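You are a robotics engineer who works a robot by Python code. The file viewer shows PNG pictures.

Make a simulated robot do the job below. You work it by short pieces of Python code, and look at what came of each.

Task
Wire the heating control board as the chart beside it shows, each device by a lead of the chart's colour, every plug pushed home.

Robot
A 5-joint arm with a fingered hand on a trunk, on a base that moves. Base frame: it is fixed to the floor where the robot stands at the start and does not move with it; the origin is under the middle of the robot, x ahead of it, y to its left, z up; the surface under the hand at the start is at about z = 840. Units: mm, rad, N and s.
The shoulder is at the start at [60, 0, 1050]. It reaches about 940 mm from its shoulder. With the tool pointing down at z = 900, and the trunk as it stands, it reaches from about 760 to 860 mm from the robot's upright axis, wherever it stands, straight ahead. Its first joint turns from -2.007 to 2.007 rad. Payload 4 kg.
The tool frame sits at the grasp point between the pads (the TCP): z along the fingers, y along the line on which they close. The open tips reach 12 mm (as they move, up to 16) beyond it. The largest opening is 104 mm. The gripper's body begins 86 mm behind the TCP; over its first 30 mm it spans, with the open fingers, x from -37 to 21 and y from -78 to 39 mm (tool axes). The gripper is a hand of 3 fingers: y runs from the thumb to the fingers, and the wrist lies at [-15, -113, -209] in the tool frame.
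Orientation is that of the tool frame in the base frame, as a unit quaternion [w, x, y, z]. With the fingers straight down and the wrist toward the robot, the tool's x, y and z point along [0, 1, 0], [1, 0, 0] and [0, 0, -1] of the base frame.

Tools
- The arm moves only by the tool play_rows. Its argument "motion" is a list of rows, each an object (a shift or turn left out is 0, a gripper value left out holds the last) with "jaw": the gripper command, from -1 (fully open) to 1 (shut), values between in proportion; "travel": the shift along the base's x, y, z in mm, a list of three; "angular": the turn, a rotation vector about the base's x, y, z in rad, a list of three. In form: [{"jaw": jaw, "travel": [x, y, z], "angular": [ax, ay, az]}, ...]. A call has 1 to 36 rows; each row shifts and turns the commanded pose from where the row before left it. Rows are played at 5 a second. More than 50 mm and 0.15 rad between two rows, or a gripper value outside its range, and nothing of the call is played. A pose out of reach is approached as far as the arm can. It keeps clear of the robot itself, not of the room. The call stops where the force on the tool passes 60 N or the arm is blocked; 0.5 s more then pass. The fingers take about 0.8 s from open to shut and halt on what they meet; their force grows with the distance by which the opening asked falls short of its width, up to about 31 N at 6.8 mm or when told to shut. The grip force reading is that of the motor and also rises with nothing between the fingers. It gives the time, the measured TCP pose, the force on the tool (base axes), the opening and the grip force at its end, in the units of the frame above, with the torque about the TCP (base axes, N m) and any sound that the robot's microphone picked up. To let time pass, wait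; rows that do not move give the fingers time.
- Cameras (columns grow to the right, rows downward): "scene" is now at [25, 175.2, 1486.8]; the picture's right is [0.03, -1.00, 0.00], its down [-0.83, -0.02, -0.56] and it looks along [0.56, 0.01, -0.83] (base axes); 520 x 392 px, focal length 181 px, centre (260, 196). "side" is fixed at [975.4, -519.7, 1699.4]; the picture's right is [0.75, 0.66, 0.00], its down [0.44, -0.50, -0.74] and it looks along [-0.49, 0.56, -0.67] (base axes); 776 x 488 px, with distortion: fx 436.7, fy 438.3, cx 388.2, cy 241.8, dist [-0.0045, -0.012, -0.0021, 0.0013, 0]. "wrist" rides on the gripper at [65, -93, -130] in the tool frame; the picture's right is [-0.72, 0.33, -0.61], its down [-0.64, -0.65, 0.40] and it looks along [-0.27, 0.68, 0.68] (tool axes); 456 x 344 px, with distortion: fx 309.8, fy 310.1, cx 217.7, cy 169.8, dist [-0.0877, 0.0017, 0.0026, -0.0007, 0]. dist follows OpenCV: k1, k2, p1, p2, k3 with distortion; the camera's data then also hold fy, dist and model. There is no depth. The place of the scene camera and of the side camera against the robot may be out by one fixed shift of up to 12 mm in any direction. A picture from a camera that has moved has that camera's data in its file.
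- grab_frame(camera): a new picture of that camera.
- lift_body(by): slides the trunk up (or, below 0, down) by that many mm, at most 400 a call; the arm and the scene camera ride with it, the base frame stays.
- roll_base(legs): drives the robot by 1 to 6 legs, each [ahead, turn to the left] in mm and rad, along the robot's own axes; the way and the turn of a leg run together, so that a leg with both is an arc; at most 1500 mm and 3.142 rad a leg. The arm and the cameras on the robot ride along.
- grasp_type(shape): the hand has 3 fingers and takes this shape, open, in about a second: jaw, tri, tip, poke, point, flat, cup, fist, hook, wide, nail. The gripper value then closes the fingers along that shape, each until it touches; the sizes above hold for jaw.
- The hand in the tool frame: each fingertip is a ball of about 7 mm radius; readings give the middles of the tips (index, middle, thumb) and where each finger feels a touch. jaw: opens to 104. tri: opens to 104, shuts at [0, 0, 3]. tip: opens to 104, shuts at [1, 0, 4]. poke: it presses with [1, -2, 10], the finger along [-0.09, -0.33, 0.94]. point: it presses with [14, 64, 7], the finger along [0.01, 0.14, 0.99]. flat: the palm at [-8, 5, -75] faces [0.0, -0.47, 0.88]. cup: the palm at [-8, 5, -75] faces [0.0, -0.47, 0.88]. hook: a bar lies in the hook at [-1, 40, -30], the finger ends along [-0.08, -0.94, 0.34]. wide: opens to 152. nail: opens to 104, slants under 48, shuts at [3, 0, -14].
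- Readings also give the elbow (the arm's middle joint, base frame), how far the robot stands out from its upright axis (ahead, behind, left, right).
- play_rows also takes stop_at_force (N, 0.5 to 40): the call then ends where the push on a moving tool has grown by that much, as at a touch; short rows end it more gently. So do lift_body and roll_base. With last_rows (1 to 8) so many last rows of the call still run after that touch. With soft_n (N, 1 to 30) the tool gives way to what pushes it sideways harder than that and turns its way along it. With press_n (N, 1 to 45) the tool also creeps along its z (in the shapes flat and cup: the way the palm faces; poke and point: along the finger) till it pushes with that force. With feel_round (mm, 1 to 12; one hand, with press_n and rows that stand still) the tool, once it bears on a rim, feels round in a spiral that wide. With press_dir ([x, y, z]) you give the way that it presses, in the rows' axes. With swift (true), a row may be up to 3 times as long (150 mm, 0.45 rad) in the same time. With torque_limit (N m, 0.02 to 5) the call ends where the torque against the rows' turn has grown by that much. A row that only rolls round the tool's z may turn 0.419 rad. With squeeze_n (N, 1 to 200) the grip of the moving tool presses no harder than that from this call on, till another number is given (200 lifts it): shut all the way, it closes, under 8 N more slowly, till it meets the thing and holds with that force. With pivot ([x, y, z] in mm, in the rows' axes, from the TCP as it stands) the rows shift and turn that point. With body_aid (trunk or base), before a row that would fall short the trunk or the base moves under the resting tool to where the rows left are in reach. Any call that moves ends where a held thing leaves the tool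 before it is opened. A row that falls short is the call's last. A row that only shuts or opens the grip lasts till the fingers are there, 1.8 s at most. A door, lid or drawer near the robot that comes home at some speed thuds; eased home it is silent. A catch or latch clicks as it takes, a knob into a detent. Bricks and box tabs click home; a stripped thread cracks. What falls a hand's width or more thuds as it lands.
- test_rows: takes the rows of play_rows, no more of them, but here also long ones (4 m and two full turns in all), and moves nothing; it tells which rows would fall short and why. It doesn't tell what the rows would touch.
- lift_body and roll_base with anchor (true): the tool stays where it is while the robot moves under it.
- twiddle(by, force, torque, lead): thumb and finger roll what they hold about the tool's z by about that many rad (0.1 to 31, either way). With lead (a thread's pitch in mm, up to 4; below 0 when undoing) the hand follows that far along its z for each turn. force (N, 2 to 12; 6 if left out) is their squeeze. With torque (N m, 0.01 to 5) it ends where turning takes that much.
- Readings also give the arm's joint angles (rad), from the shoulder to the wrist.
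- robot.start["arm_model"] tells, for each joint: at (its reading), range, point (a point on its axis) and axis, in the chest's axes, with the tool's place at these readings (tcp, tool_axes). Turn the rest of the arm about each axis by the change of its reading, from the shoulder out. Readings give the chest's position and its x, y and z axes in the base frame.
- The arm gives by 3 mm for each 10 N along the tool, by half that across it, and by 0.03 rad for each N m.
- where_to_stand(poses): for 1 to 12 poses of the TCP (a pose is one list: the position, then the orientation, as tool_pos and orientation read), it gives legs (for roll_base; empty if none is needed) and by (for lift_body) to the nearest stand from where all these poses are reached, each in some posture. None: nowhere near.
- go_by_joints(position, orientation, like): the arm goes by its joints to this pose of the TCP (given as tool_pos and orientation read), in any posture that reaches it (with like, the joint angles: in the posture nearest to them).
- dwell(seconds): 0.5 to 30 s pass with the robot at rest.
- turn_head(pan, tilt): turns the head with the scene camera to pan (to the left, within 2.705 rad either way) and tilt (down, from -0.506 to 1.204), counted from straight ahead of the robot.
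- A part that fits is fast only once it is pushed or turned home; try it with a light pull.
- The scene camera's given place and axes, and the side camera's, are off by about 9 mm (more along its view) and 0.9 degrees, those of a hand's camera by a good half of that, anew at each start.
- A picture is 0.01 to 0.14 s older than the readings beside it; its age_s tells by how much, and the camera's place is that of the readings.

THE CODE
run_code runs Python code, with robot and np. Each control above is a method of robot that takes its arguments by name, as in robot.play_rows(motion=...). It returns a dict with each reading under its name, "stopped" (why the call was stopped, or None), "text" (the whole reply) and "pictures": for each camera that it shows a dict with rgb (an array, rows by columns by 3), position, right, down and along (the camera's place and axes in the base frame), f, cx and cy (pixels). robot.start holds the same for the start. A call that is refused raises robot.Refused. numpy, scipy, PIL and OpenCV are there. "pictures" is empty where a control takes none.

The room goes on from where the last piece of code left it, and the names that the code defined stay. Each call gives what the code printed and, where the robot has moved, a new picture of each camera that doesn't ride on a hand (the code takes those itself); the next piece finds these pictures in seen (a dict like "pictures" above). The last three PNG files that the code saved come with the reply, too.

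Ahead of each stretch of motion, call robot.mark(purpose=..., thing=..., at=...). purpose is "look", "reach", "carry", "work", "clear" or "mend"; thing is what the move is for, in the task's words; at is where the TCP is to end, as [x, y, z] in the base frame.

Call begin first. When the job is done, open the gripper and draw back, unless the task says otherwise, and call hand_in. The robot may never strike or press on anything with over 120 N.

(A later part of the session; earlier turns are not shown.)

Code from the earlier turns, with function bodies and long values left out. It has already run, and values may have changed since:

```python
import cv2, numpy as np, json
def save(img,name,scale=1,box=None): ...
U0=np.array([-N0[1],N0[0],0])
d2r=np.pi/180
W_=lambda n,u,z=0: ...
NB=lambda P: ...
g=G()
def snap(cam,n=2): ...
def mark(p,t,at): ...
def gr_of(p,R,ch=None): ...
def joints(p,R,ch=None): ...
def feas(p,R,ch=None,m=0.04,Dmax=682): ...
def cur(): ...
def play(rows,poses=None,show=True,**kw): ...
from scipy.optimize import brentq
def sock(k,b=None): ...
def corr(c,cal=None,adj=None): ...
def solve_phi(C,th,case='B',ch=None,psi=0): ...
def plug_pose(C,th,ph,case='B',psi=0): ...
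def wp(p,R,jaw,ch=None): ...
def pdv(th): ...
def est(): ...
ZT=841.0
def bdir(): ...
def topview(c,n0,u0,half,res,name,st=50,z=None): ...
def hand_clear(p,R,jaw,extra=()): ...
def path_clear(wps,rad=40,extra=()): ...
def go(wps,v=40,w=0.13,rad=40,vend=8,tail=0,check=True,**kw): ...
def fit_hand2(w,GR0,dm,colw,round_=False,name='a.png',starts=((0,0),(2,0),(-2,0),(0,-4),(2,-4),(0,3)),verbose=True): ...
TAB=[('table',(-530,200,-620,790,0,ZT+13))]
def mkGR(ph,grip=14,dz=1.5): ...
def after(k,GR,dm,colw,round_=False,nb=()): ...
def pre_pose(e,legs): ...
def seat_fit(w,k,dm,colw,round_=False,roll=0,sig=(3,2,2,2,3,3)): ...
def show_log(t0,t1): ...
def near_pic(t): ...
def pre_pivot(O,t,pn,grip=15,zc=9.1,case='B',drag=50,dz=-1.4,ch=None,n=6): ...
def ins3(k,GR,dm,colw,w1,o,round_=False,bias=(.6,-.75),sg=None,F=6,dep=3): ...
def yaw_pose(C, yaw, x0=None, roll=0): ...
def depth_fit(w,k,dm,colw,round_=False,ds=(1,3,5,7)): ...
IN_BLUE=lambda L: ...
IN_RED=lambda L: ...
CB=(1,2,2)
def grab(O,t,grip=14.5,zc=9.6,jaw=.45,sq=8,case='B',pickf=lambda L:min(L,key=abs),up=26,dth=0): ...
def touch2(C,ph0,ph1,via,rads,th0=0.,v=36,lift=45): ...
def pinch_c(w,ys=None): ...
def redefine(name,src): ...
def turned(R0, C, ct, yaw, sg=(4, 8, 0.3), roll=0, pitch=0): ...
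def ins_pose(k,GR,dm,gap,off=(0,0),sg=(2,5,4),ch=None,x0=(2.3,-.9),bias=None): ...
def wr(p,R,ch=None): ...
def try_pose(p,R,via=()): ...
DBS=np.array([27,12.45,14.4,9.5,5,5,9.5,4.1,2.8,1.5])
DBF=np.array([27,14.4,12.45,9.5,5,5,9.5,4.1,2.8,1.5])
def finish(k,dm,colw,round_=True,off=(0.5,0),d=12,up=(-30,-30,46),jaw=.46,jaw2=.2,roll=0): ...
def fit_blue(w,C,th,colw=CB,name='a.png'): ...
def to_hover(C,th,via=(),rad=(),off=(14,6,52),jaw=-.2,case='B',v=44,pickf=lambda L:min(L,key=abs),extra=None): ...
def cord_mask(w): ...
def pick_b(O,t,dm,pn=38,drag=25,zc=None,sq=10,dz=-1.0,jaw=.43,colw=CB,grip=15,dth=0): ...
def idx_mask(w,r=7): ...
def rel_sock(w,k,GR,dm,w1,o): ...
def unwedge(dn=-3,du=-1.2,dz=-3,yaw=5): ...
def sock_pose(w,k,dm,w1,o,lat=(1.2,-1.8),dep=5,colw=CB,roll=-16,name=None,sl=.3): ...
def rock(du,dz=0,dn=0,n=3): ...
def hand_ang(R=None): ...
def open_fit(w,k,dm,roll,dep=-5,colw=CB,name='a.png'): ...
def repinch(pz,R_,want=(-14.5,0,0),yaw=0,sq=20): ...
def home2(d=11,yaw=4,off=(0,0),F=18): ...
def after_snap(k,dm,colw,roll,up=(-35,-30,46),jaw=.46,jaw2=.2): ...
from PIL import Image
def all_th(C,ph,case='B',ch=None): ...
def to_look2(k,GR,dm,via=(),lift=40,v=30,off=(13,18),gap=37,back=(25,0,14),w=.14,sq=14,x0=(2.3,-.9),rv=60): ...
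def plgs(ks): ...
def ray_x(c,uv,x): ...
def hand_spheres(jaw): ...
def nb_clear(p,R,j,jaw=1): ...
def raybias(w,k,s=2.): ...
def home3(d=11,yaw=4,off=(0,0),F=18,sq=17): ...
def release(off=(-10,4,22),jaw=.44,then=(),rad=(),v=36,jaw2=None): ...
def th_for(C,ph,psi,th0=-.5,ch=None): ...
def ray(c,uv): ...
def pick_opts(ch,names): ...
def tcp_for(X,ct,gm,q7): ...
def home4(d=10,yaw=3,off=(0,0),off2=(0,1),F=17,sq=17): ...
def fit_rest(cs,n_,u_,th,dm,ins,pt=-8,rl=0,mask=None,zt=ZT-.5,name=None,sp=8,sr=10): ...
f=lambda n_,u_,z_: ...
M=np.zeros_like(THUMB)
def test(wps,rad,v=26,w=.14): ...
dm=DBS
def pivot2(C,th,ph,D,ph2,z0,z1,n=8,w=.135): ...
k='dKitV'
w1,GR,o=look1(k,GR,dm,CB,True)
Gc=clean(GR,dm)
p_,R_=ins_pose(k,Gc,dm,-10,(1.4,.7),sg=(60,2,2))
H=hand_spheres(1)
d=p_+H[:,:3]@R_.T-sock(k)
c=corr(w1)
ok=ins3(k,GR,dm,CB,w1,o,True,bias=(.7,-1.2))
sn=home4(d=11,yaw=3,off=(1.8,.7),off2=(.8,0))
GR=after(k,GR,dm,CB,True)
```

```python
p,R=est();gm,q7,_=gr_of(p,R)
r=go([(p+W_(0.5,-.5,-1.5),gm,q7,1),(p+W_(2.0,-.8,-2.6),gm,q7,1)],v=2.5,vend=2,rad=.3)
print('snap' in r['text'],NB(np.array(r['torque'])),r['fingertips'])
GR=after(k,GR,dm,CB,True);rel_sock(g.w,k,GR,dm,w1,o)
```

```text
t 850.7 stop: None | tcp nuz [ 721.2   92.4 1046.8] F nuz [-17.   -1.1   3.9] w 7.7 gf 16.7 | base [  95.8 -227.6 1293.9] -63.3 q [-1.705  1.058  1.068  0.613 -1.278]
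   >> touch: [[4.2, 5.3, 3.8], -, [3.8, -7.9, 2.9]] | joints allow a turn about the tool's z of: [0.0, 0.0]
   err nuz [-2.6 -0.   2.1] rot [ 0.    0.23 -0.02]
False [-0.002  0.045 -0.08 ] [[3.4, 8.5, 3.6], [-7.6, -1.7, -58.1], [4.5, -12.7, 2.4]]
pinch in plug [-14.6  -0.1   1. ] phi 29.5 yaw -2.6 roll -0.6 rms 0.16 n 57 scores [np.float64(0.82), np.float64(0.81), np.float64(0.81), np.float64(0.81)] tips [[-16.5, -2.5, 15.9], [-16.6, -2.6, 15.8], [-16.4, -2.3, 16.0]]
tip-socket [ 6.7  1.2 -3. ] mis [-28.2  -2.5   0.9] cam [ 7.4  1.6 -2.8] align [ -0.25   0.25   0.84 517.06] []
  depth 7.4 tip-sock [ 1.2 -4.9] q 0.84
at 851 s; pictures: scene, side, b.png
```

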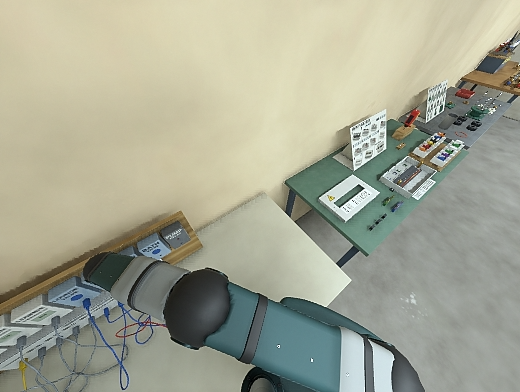

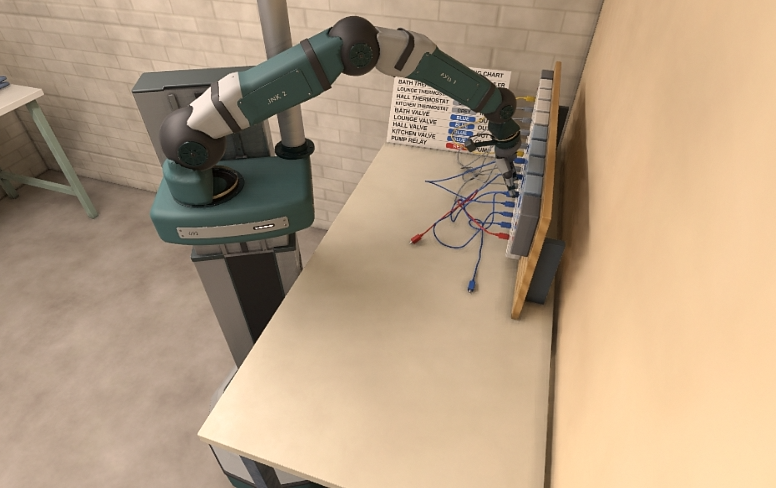

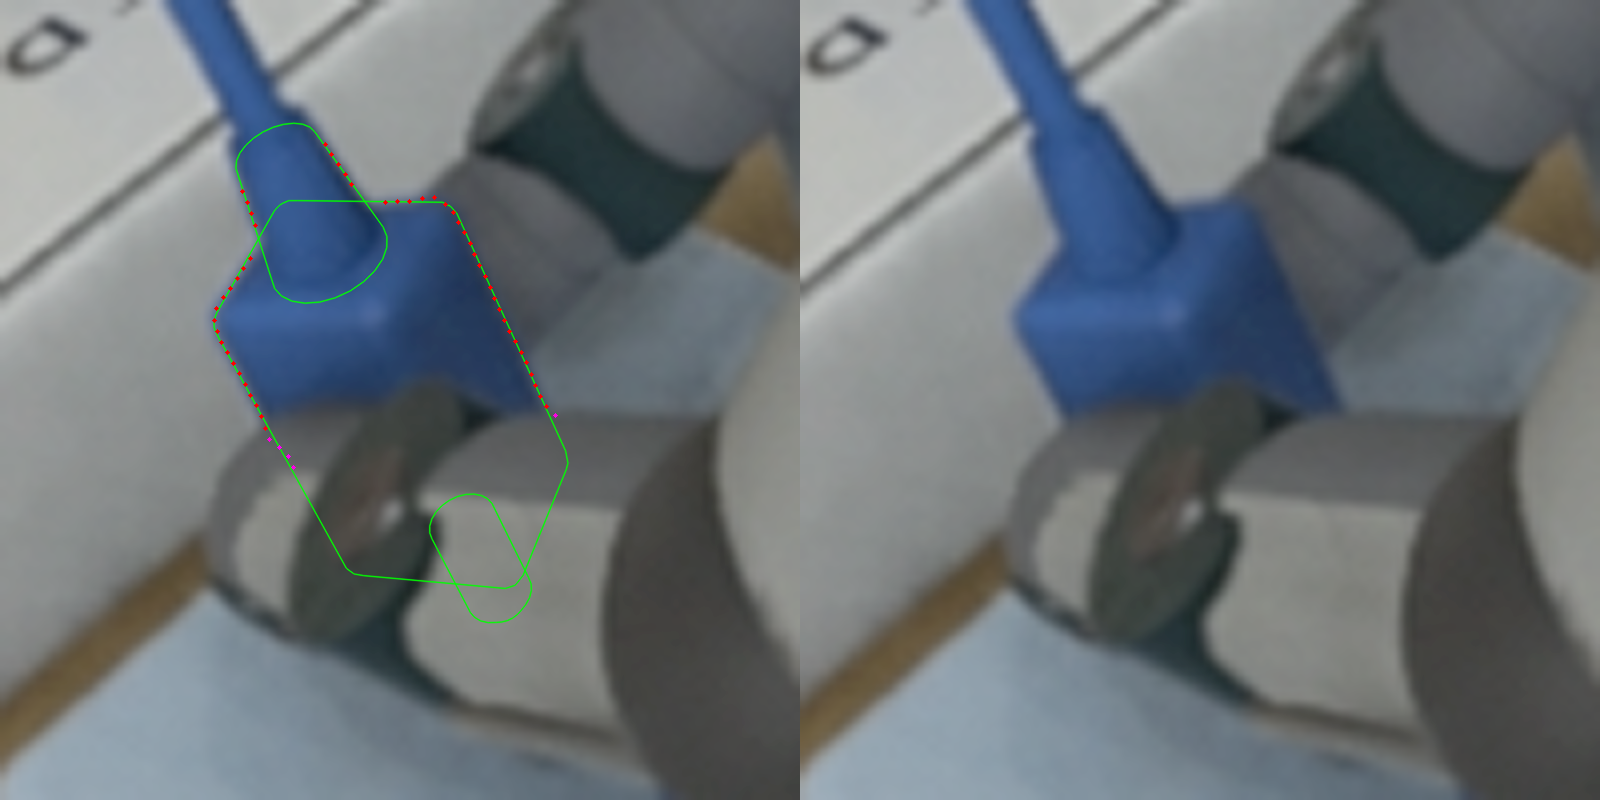

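```python
p,R=est();gm,q7,_=gr_of(p,R)
r=go([(p+W_(0.3,-.4,1.3),gm,q7,1),(p+W_(1.3,-.8,2.4),gm,q7,1)],v=2.5,vend=2,rad=.3)
print('snap' in r['text'],NB(np.array(r['torque'])),r['fingertips'])
GR=after(k,GR,dm,CB,True);rel_sock(g.w,k,GR,dm,w1,o)
```

```text
t 851.4 stop: None | tcp nuz [ 721.3   90.9 1048.8] F nuz [-13.7  -1.1  -0.1] w 7.7 gf 16.6 | base [  96.4 -227.3 1293.8] -63.3 q [-1.703  1.054  1.066  0.616 -1.279]
   >> touch: [[4.4, 4.6, 4.1], -, [4.3, -8.5, 2.9]] | joints allow a turn about the tool's z of: [0.0, 0.0] | heard: snap
   err nuz [-2.5 -0.7  0.6] rot [0.03 0.14 0.1 ]
True [-0.016  0.062 -0.04 ] [[3.4, 8.5, 3.6], [-7.6, -1.7, -58.1], [3.8, -11.6, 2.6]]
pinch in plug [-15.1  -0.2   0.7] phi 30.1 yaw -1.7 roll -1.9 rms 0.15 n 55 scores [np.float64(0.84), np.float64(0.82), np.float64(0.82), np.float64(0.82)] tips [[-17.0, -2.1, 16.2], [-17.1, -2.2, 16.2], [-17.3, -2.5, 16.0]]
tip-socket [ 7.3  0.  -1.2] mis [-29.6  -3.3   1.7] cam [ 8.3  0.4 -1.1] align [ -0.75  -0.75   0.79 394.56] []
  depth 8.3 tip-sock [ 0.4 -2.3] q 0.79
at 851 s; pictures: scene, side, b.png
```

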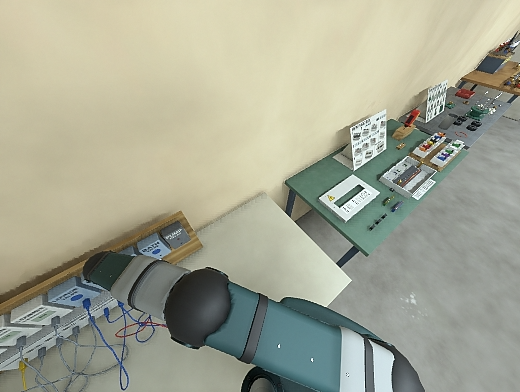

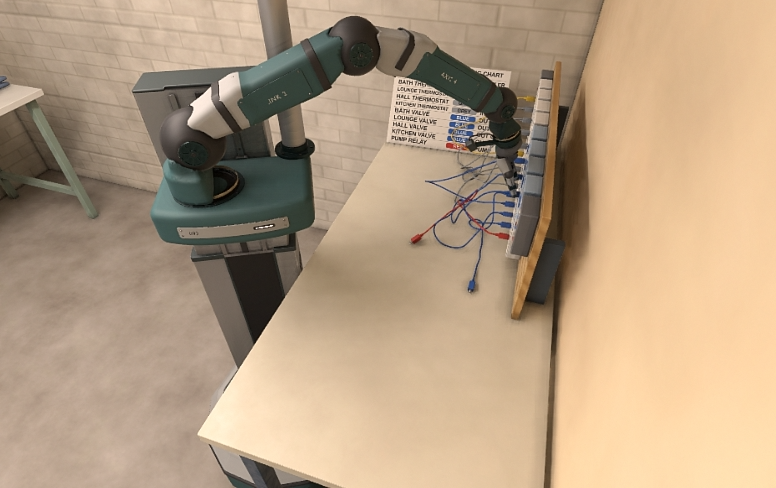

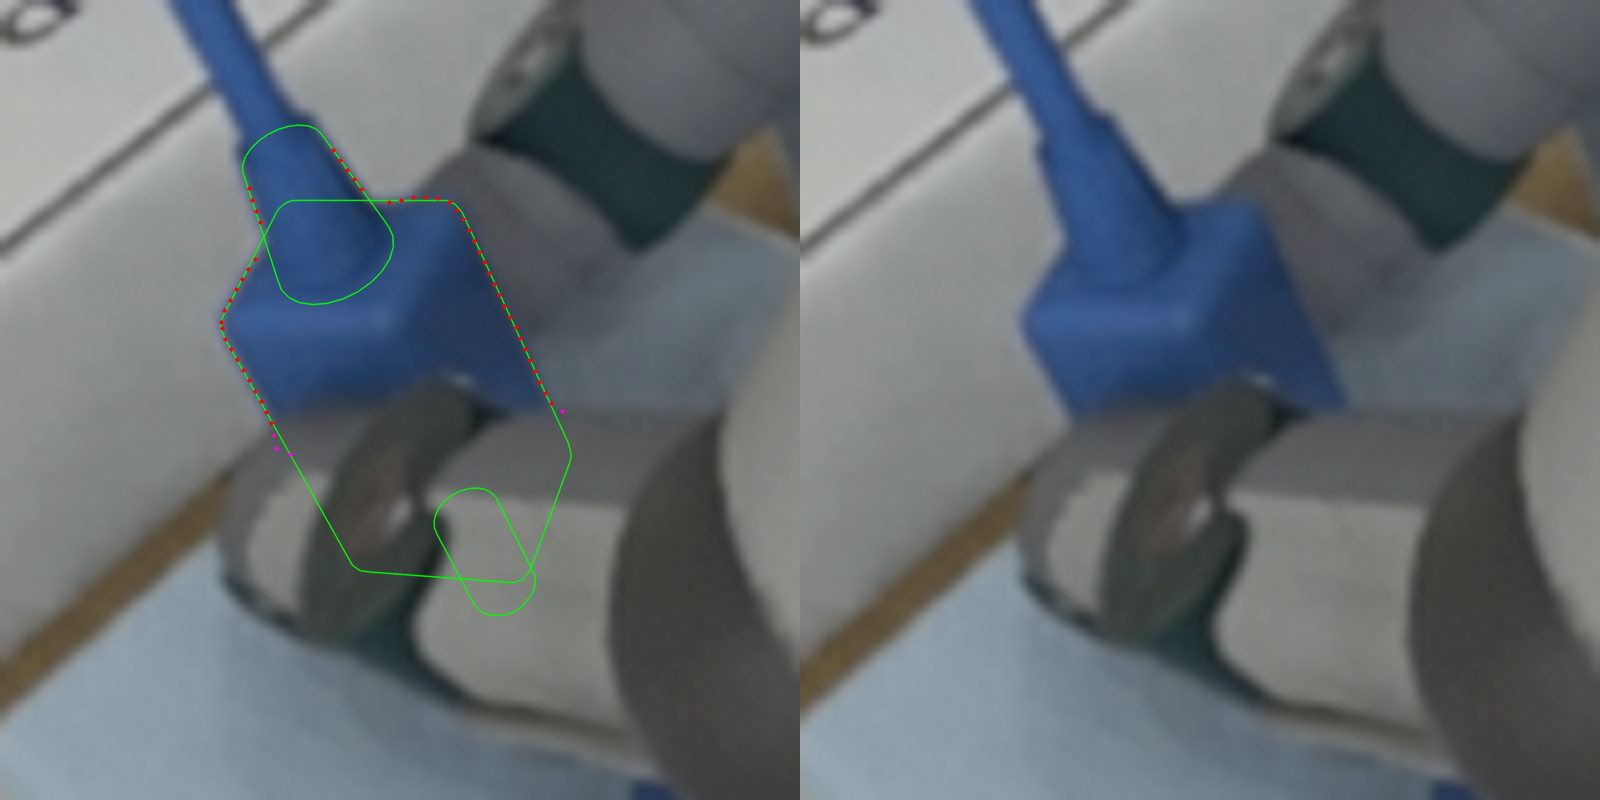

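```python
p,R=est();gm,q7,_=gr_of(p,R)
r=go([(p-bdir()*9+W_(0,.2,0),gm,q7,1)],v=5,vend=3,tail=2)
GR=after(k,GR,dm,CB,True);rel_sock(g.w,k,GR,dm,w1,o)
```

```text
t 852.4 stop: None | tcp nuz [ 720.8   91.  1048.8] F nuz [ 2.1 -0.5  1.9] w 7.1 gf 17.4 | base [  98.5 -228.6 1293.5] -63.4 q [-1.707  1.035  1.105  0.592 -1.281]
   >> mean force: [1.25, -1.17, 0.44] | touch: [[3.5, 5.0, 4.0], -, [1.2, -8.1, 2.8]] | joints allow a turn about the tool's z of: [0.0, 0.0]
   err nuz [ 7.2 -0.6  0.3] rot [ 0.1  -0.12 -0.17]
pinch in plug [-16.2  -0.1   0.8] phi 29.7 yaw -0.6 roll -3.4 rms 0.16 n 49 scores [np.float64(0.89), np.float64(0.88), np.float64(0.87), np.float64(0.87)] tips [[-19.7, -1.8, 16.9], [-19.7, -1.9, 16.8], [-19.6, -1.7, 16.9]]
tip-socket [ 9.5  0.9 -0.8] mis [-31.   -2.8   3. ] cam [ 9.7  0.6 -1.7] align [ -1.    -0.5    0.85 405.62] []
  depth 9.7 tip-sock [ 1.  -3.1] q 0.85
at 852 s; pictures: scene, side, b.png
```

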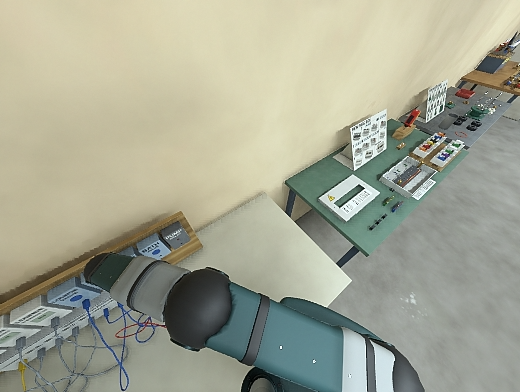

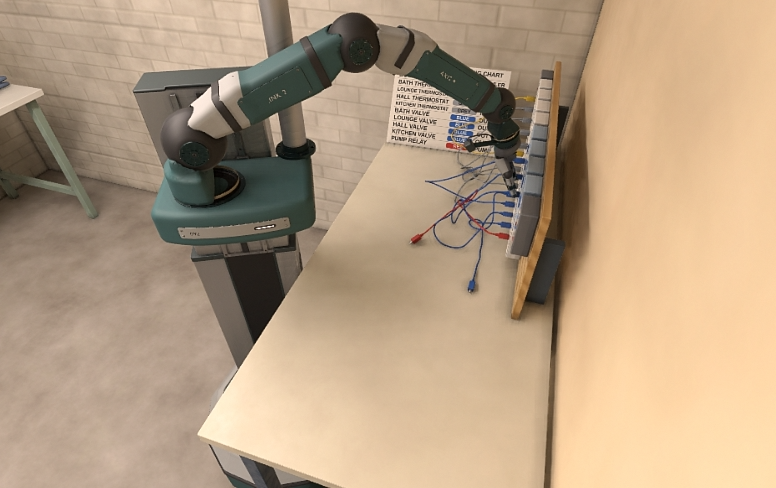

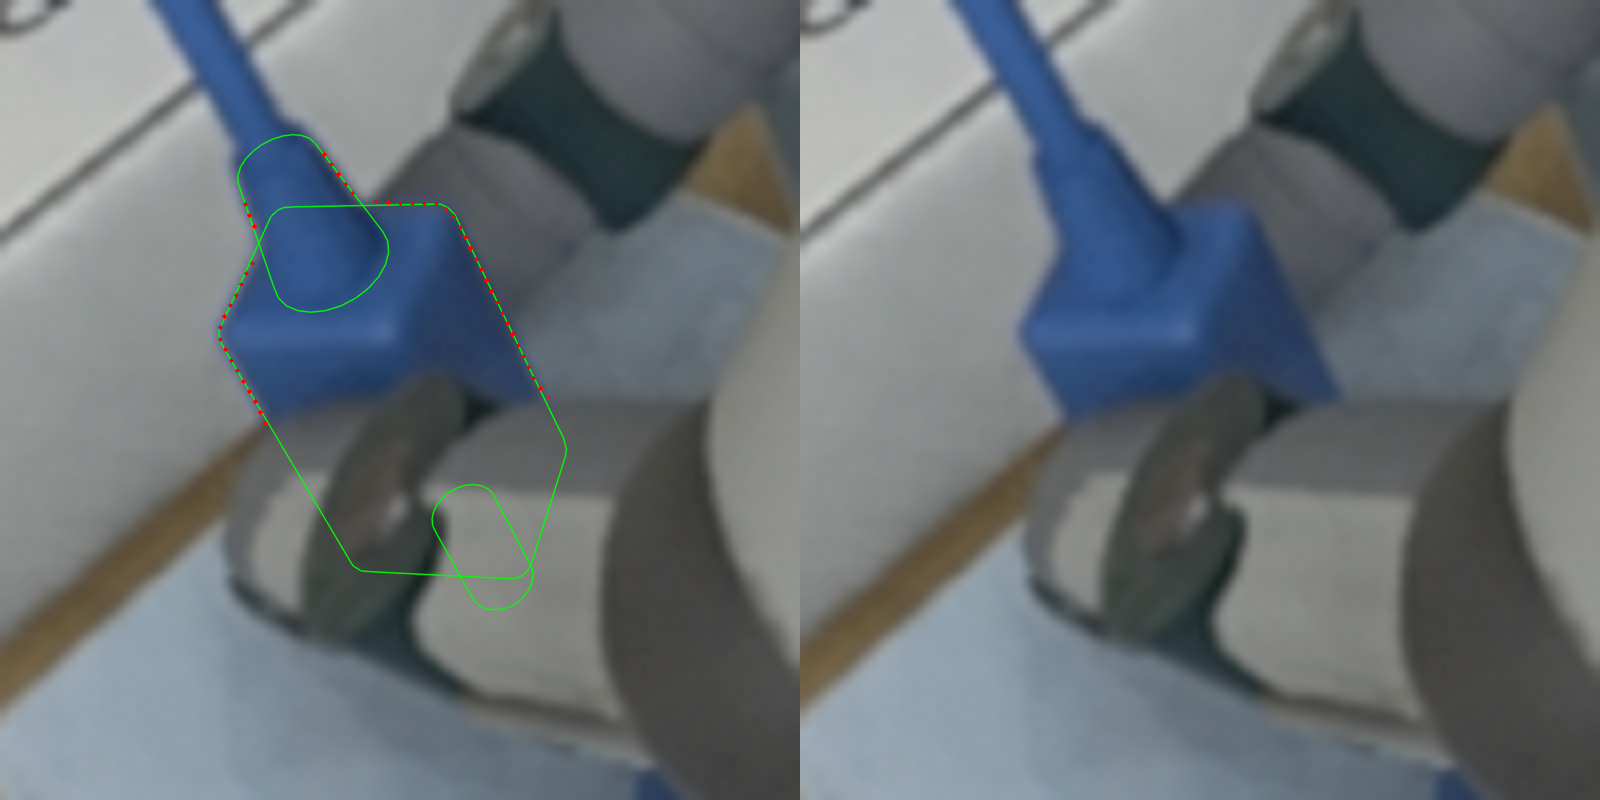

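```python
p,gm,q7=release()
go([(p+W_(-14,3,20),gm,q7,.44),(p+W_(-40,-22,44),gm,q7,.2)],v=25,rad=15,vend=14)
w=snap('wrist',1)
a=seat_fit(w,k,dm,CB,True,roll=-31*d2r)
Image.fromarray(a).save('a.png');Image.fromarray(w['rgb']).resize((912,688),Image.LANCZOS).save('b.png')
```

```text
t 855.1 stop: None | tcp nuz [ 680.5   68.9 1091.9] F nuz [-0.3 -0.3 -0.3] w 41.2 gf 0.1 | base [  98.4 -228.2 1293.4] -63.3 q [-1.714  0.826  1.374  0.531 -1.285]
   >> joints allow a turn about the tool's z of: [0.0, 0.0]
   err nuz [ 1.6 -0.9 -0.2] rot [ 0.04 -0.17 -0.09]
dKitV offset [ 0.9 -0.4  0.4  0.2 -0.1  0.7] rms 0.12
at 855 s; pictures: scene, side, a.png, b.png
```

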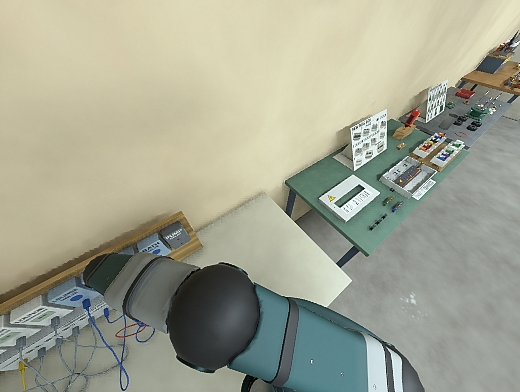

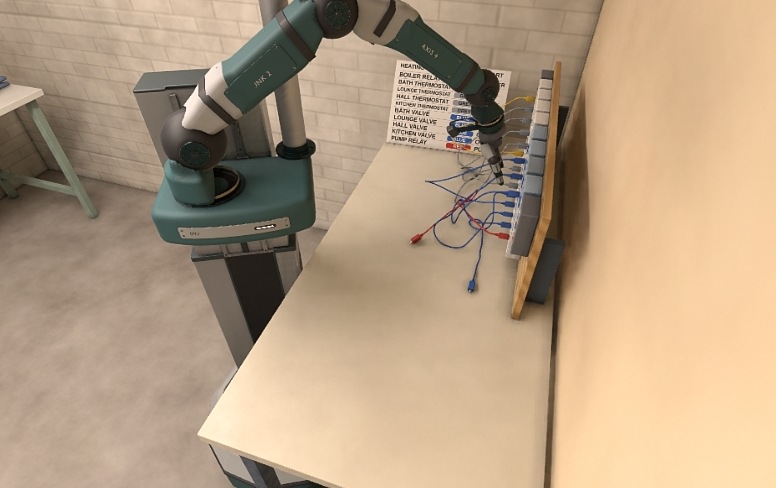

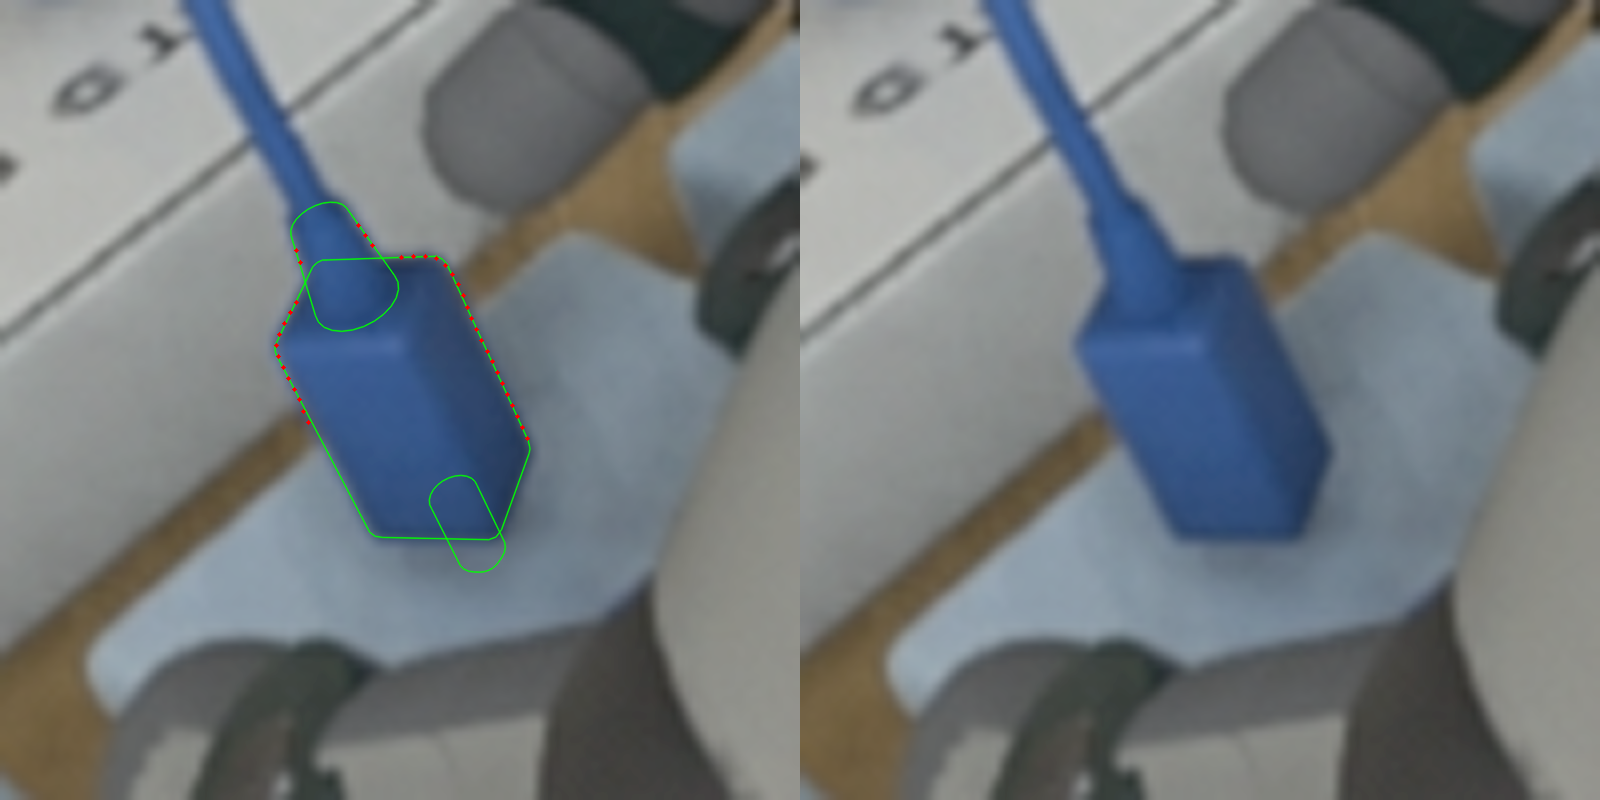

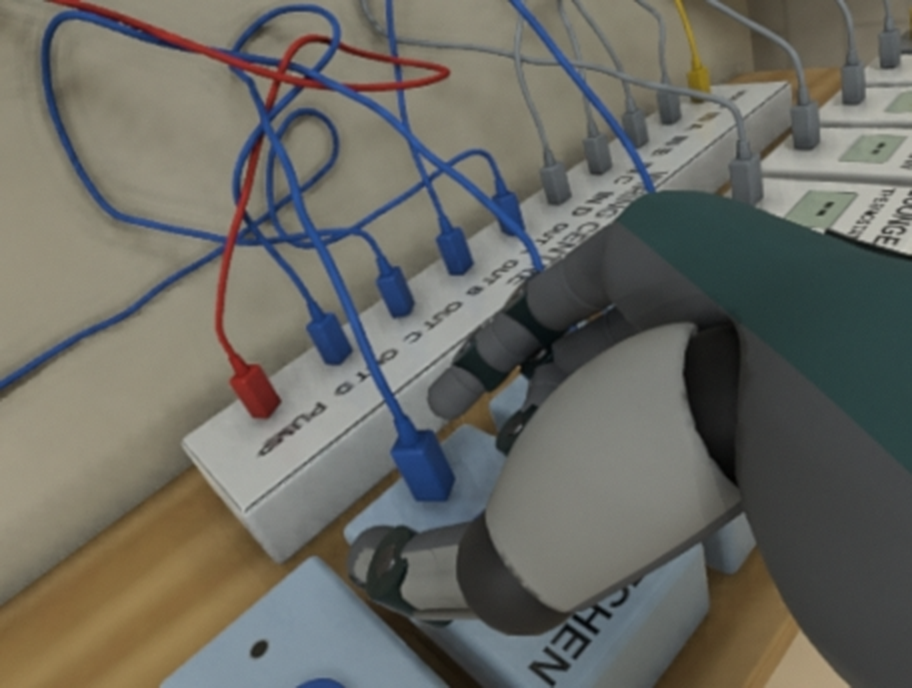

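```python
sd=snap('side',2)
topview(sd,580,40,190,.42,'a.png',z=ZT+7)
C=W_(666,-75,ZT+9.8)
for phd in (-35,-30,-25,-20,-15):
    for x in all_th(C,phd*d2r):
        pp,RR=plug_pose(C,x,phd*d2r)
        print(phd,round(x/d2r,1),feas(pp,RR),joints(pp,RR)[0].round(2),hand_clear(pp,RR,.4),'zax',NB(RR[:,2]).round(2))
```

```text
-35 -110.2 True [-1.4   1.25  1.79 -0.76  0.86] (73.8, 'board', array([  5.,  33., -30.])) zax [ 0.2   0.54 -0.82]
Traceback (most recent call last):
  File "code397", line 7, in <module>
    print(phd,round(x/d2r,1),feas(pp,RR),joints(pp,RR)[0].round(2),hand_clear(pp,RR,.4),'zax',NB(RR[:,2]).round(2))
                                         ^^^^^^^^^^^^^^^^^^^^^^
AttributeError: 'NoneType' object has no attribute 'round'
at 855 s; pictures: a.png
```

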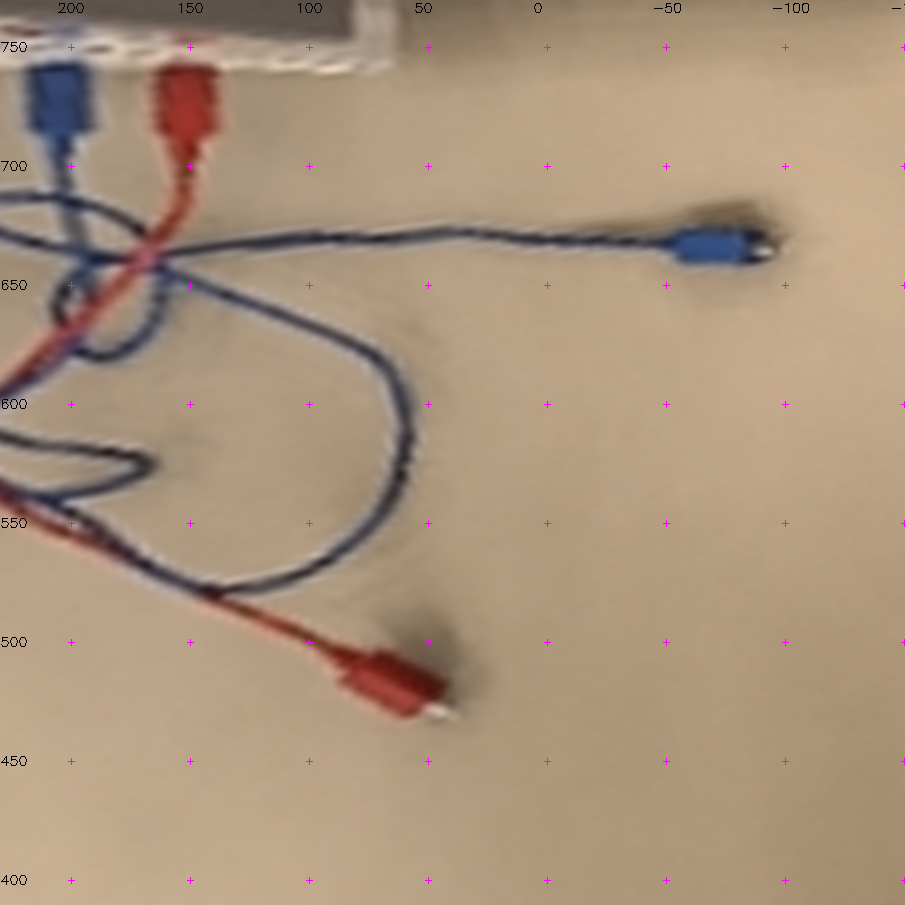

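```python
C=W_(666,-72,ZT+9.8)
for phd in (-30,-25,-20,-15,-10):
    x=[x for x in all_th(C,phd*d2r) if x<0][0]
    pp,RR=plug_pose(C,x,phd*d2r)
    print(phd,round(x/d2r,1),feas(pp,RR),joints(pp,RR)[0].round(2),hand_clear(pp,RR,.4),'zax',NB(RR[:,2]).round(2),gr_of(pp,RR)[:2])
p,R=cur();print(gr_of(p,R))
# pivot check
for phd in (0,15,30,42):
    x=[x for x in all_th(C,phd*d2r) if x<0][0]
    pp,RR=plug_pose(C,x,phd*d2r)
    print(phd,round(x/d2r,1),feas(pp,RR),joints(pp,RR)[0].round(2),hand_clear(pp,RR,1),'zax',NB(RR[:,2]).round(2))
print(TAB)
```

```text
-30 -106.1 True [-1.41  1.23  1.77 -0.67  0.76] (71.3, 'board', array([  5.,  33., -30.])) zax [ 0.14  0.48 -0.87] (2.33454497717726, 0.764647407256013)
-25 -101.6 True [-1.41  1.21  1.76 -0.58  0.66] (69.2, 'board', array([  5.,  33., -30.])) zax [ 0.08  0.41 -0.91] (2.3800965028293954, 0.6592012801208765)
-20 -96.5 True [-1.42  1.19  1.74 -0.51  0.54] (67.6, 'board', array([  5.,  33., -30.])) zax [ 0.04  0.34 -0.94] (2.4195641134227066, 0.5439268167966471)
-15 -90.7 True [-1.42  1.18  1.72 -0.45  0.42] (66.0, 'board', array([ -8.,  16., -88.])) zax [ 0.    0.26 -0.97] (2.45186165488611, 0.4188797806085039)
-10 -84.3 True [-1.43  1.18  1.7  -0.4   0.29] (63.4, 'board', array([ -8.,  16., -88.])) zax [-0.02  0.17 -0.98] (2.4759124658837623, 0.2850117346766369)
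(2.7304347033591188, -1.2837138431318058, -0.0007008362549352266)
0 -70.3 True [-1.45  1.17  1.67 -0.35  0.  ] (63.7, 'board', array([-17.,  28., -75.])) zax [ 0.  0. -1.]
15 -49.7 True [-1.48  1.17  1.69 -0.41 -0.42] (73.5, 'hub', array([ -8.,  16., -88.])) zax [ 0.17 -0.2  -0.97]
30 -33.7 True [-1.5   1.19  1.75 -0.61 -0.76] (81.4, 'hub', array([-14.,  29., -44.])) zax [ 0.42 -0.28 -0.87]
42 -24.9 True [-1.52  1.24  1.79 -0.83 -0.98] (85.4, 'hub', array([-12.,  29., -28.])) zax [ 0.61 -0.28 -0.74]
[('table', (-530, 200, -620, 790, 0, 854.0))]
at 855 s; pictures: none, as the robot has not moved
```

```python
dm=DBS;g.inside=IN_BLUE;g.thing='blue lead'
ph=-17*d2r;th_=[x for x in all_th(C,ph) if x<0][0]
pp,RR=plug_pose(C,th_,ph);ph_=pp-RR@np.array([16,6,48]);e=wp(ph_,RR,.2)
p,R=est();gm,q7,_=gr_of(p,R)
mid=lambda x,s:(x,gm*(1-s)+e[1]*s,q7*(1-s)+e[2]*s,.2)
wps=[mid(W_(650,-10,1090),.2),mid(W_(640,-60,990),.7),e];rad=[50,50,10]
print(NB(ph_).round(1),path_clear(wps,rad,TAB),test(wps,rad,v=36))
mark('reach',g.thing,pp)
go(wps,v=36,w=.14,rad=rad,vend=6)
w=snap('wrist',2);save(w['rgb'],'b.png',2)
O,Rp,im=fit_rest([corr(w)],666,-72,-92,dm,IN_BLUE,pt=0,mask=M);Image.fromarray(im).save('a.png')
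```

```text
[ 659.4 -102.5  895. ] (29.9, 'table', array([  0., -27.,   3.])) (16, 'every row is in reach', [[-1.43, 0.93, 1.89, -0.34, 0.2], [-1.38, 1.05, 1.86, -0.47, 0.43]])
t 859.1 stop: None | tcp nuz [ 658.6 -103.5  895.3] F nuz [0.6 1.1 0.4] w 41.2 gf 0.0 | base [  98.3 -228.5 1293.4] -63.3 q [-1.377  1.051  1.855 -0.456  0.421]
   >> joints allow a turn about the tool's z of: [0.0, 0.0]
   err nuz [-0.8 -1.1  0.3] rot [-0.38  0.44  0.11]
front [663.6 -83.9 848.4] rear [664.7 -56.9 848.2] th,pitch,roll,dz [-92.2   0.4  -8.   -0.1] rms 0.16 n 88
at 859 s; pictures: scene, side, b.png, a.png
```

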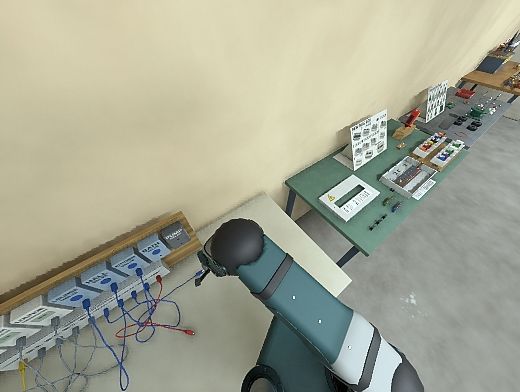

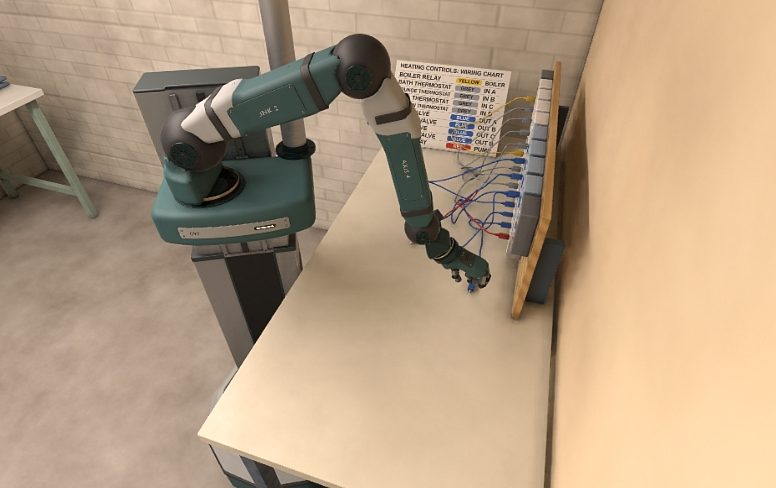

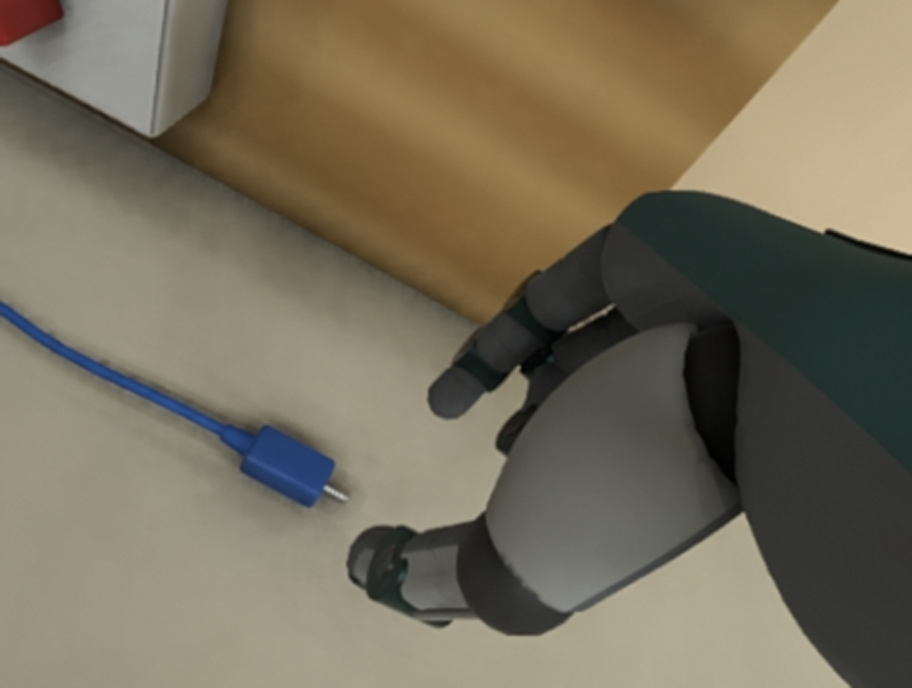

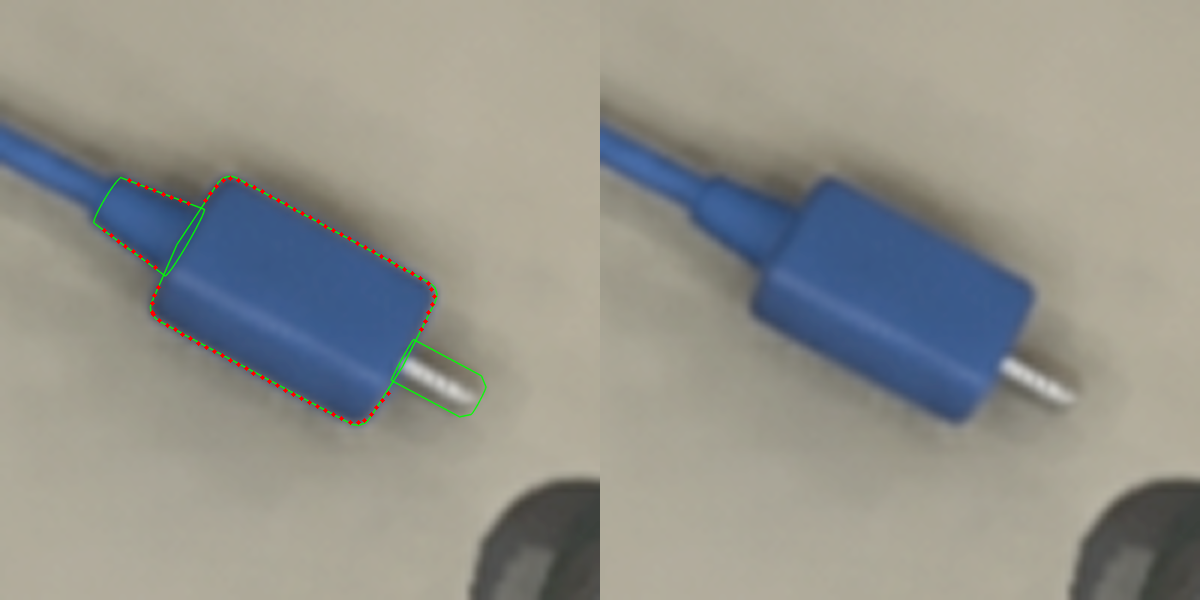

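```python
for d_,nm in ((DBF,'flat'),(DBS,'side')):
    print(nm,d_[:3]);O,Rp,im=fit_rest([corr(w)],664,-70,-92,d_,IN_BLUE,pt=0,mask=M,sr=1,sp=2)
    Image.fromarray(im).save('a.png' if nm=='flat' else 'b.png')
```

```text
flat [27.   14.4  12.45]
front [664.5 -83.9 846.8] rear [665.3 -56.9 846.9] th,pitch,roll,dz [-91.8  -0.2  -0.1   0.1] rms 0.14 n 89
side [27.   12.45 14.4 ]
front [663.5 -83.8 848.5] rear [664.6 -56.9 848.2] th,pitch,roll,dz [-92.5   0.6  -1.5   0.4] rms 0.41 n 88
at 859 s; pictures: a.png, b.png
```

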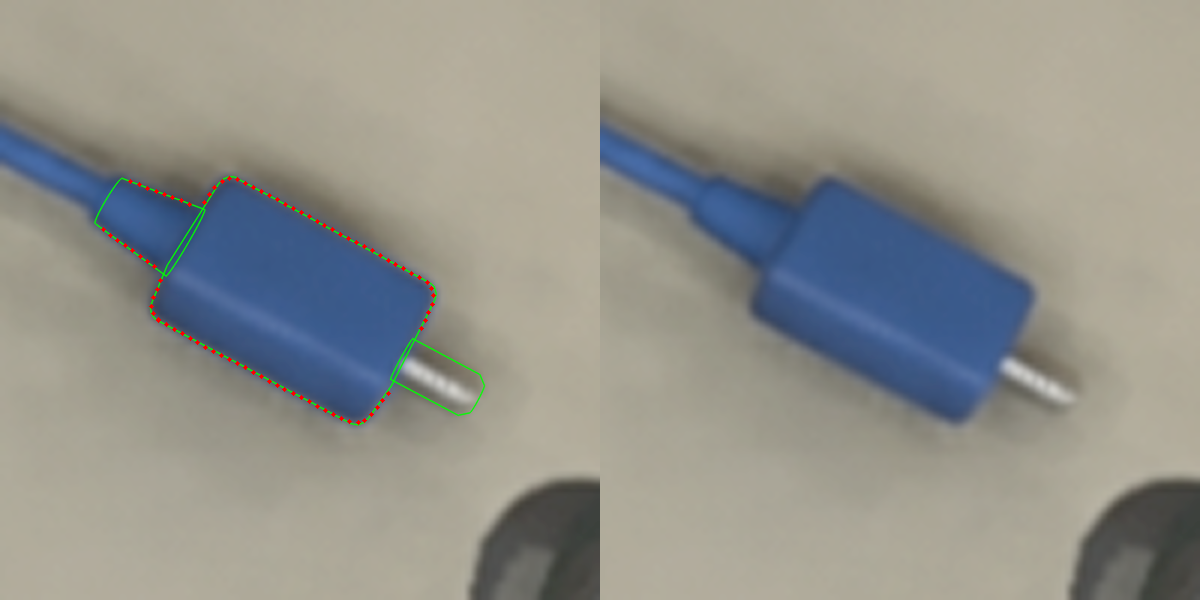

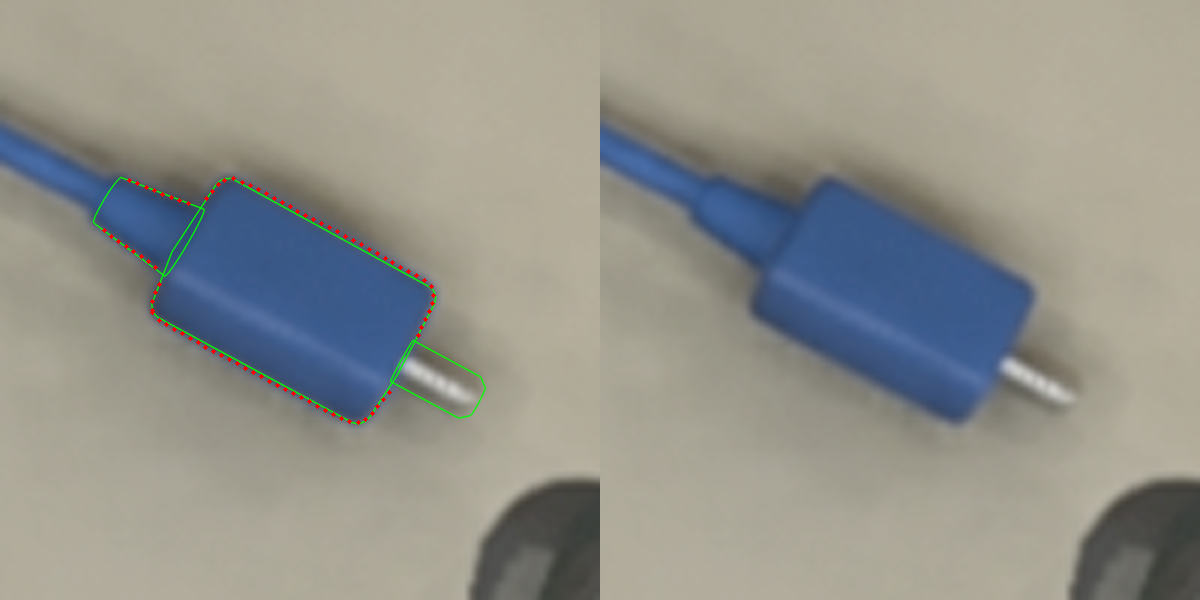

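```python
dm=DBF;thp=-91.8*d2r
C=W_(664.5,-83.9,0)-15.5*pdv(thp);C[2]=ZT+8.9
ph=solve_phi(C,thp) if False else None
ph=brentq(lambda f:[x for x in all_th(C,f) if x<0][0]-thp,-25*d2r,-8*d2r);th_=thp;print(ph/d2r)
pp,RR=plug_pose(C,th_,ph);e=wp(pp,RR,.4);e0=wp(pp-RR@np.array([0,0,16]),RR,.36)
mark('reach',g.thing,pp)
go([e0,e],v=16,rad=12,vend=4)
play([{'jaw':1}],squeeze_n=10)
w=snap('wrist',1);GR=fit_hand2(w,mkGR(ph,15.5,2),dm,CB,True)
```

```text
-16.253319751685584
t 860.4 stop: None | tcp nuz [666.  -69.9 852.7] F nuz [ 0.1 -0.1  1.3] w 28.8 gf 0.1 | base [  98.1 -228.4 1293.5] -63.3 q [-1.429  1.189  1.714 -0.457  0.45 ]
   >> touch: [-, -, [-6.2, -24.6, 10.4]] | joints allow a turn about the tool's z of: [0.0, 0.0]
   err nuz [ 0.  -0.1 -0.2] rot [ 0.08  0.01 -0.07]
t 861.3 stop: None | tcp nuz [666.4 -70.1 853.1] F nuz [ 0.6 -0.6  1.8] w 8.1 gf 5.2 | base [  98.2 -228.4 1293.5] -63.3 q [-1.428  1.189  1.714 -0.459  0.45 ]
   >> mean force: [0.06, -0.16, 1.36] | touch: [[-0.6, 8.2, 8.7], -, [-0.7, -8.4, 3.0]] | joints allow a turn about the tool's z of: [0.0, 0.0]
pinch in plug [-15.5   0.    2.2] phi -16.8 yaw -0.3 roll -1.8 rms 0.12 n 66 scores [np.float64(0.92), np.float64(0.92), np.float64(0.92), np.float64(0.92), np.float64(0.92), np.float64(0.92)] tips [[-24.7, -1.5, -0.1], [-24.7, -1.5, -0.1], [-24.8, -1.2, 0.3]]
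at 861 s; pictures: scene, side, a.png
```

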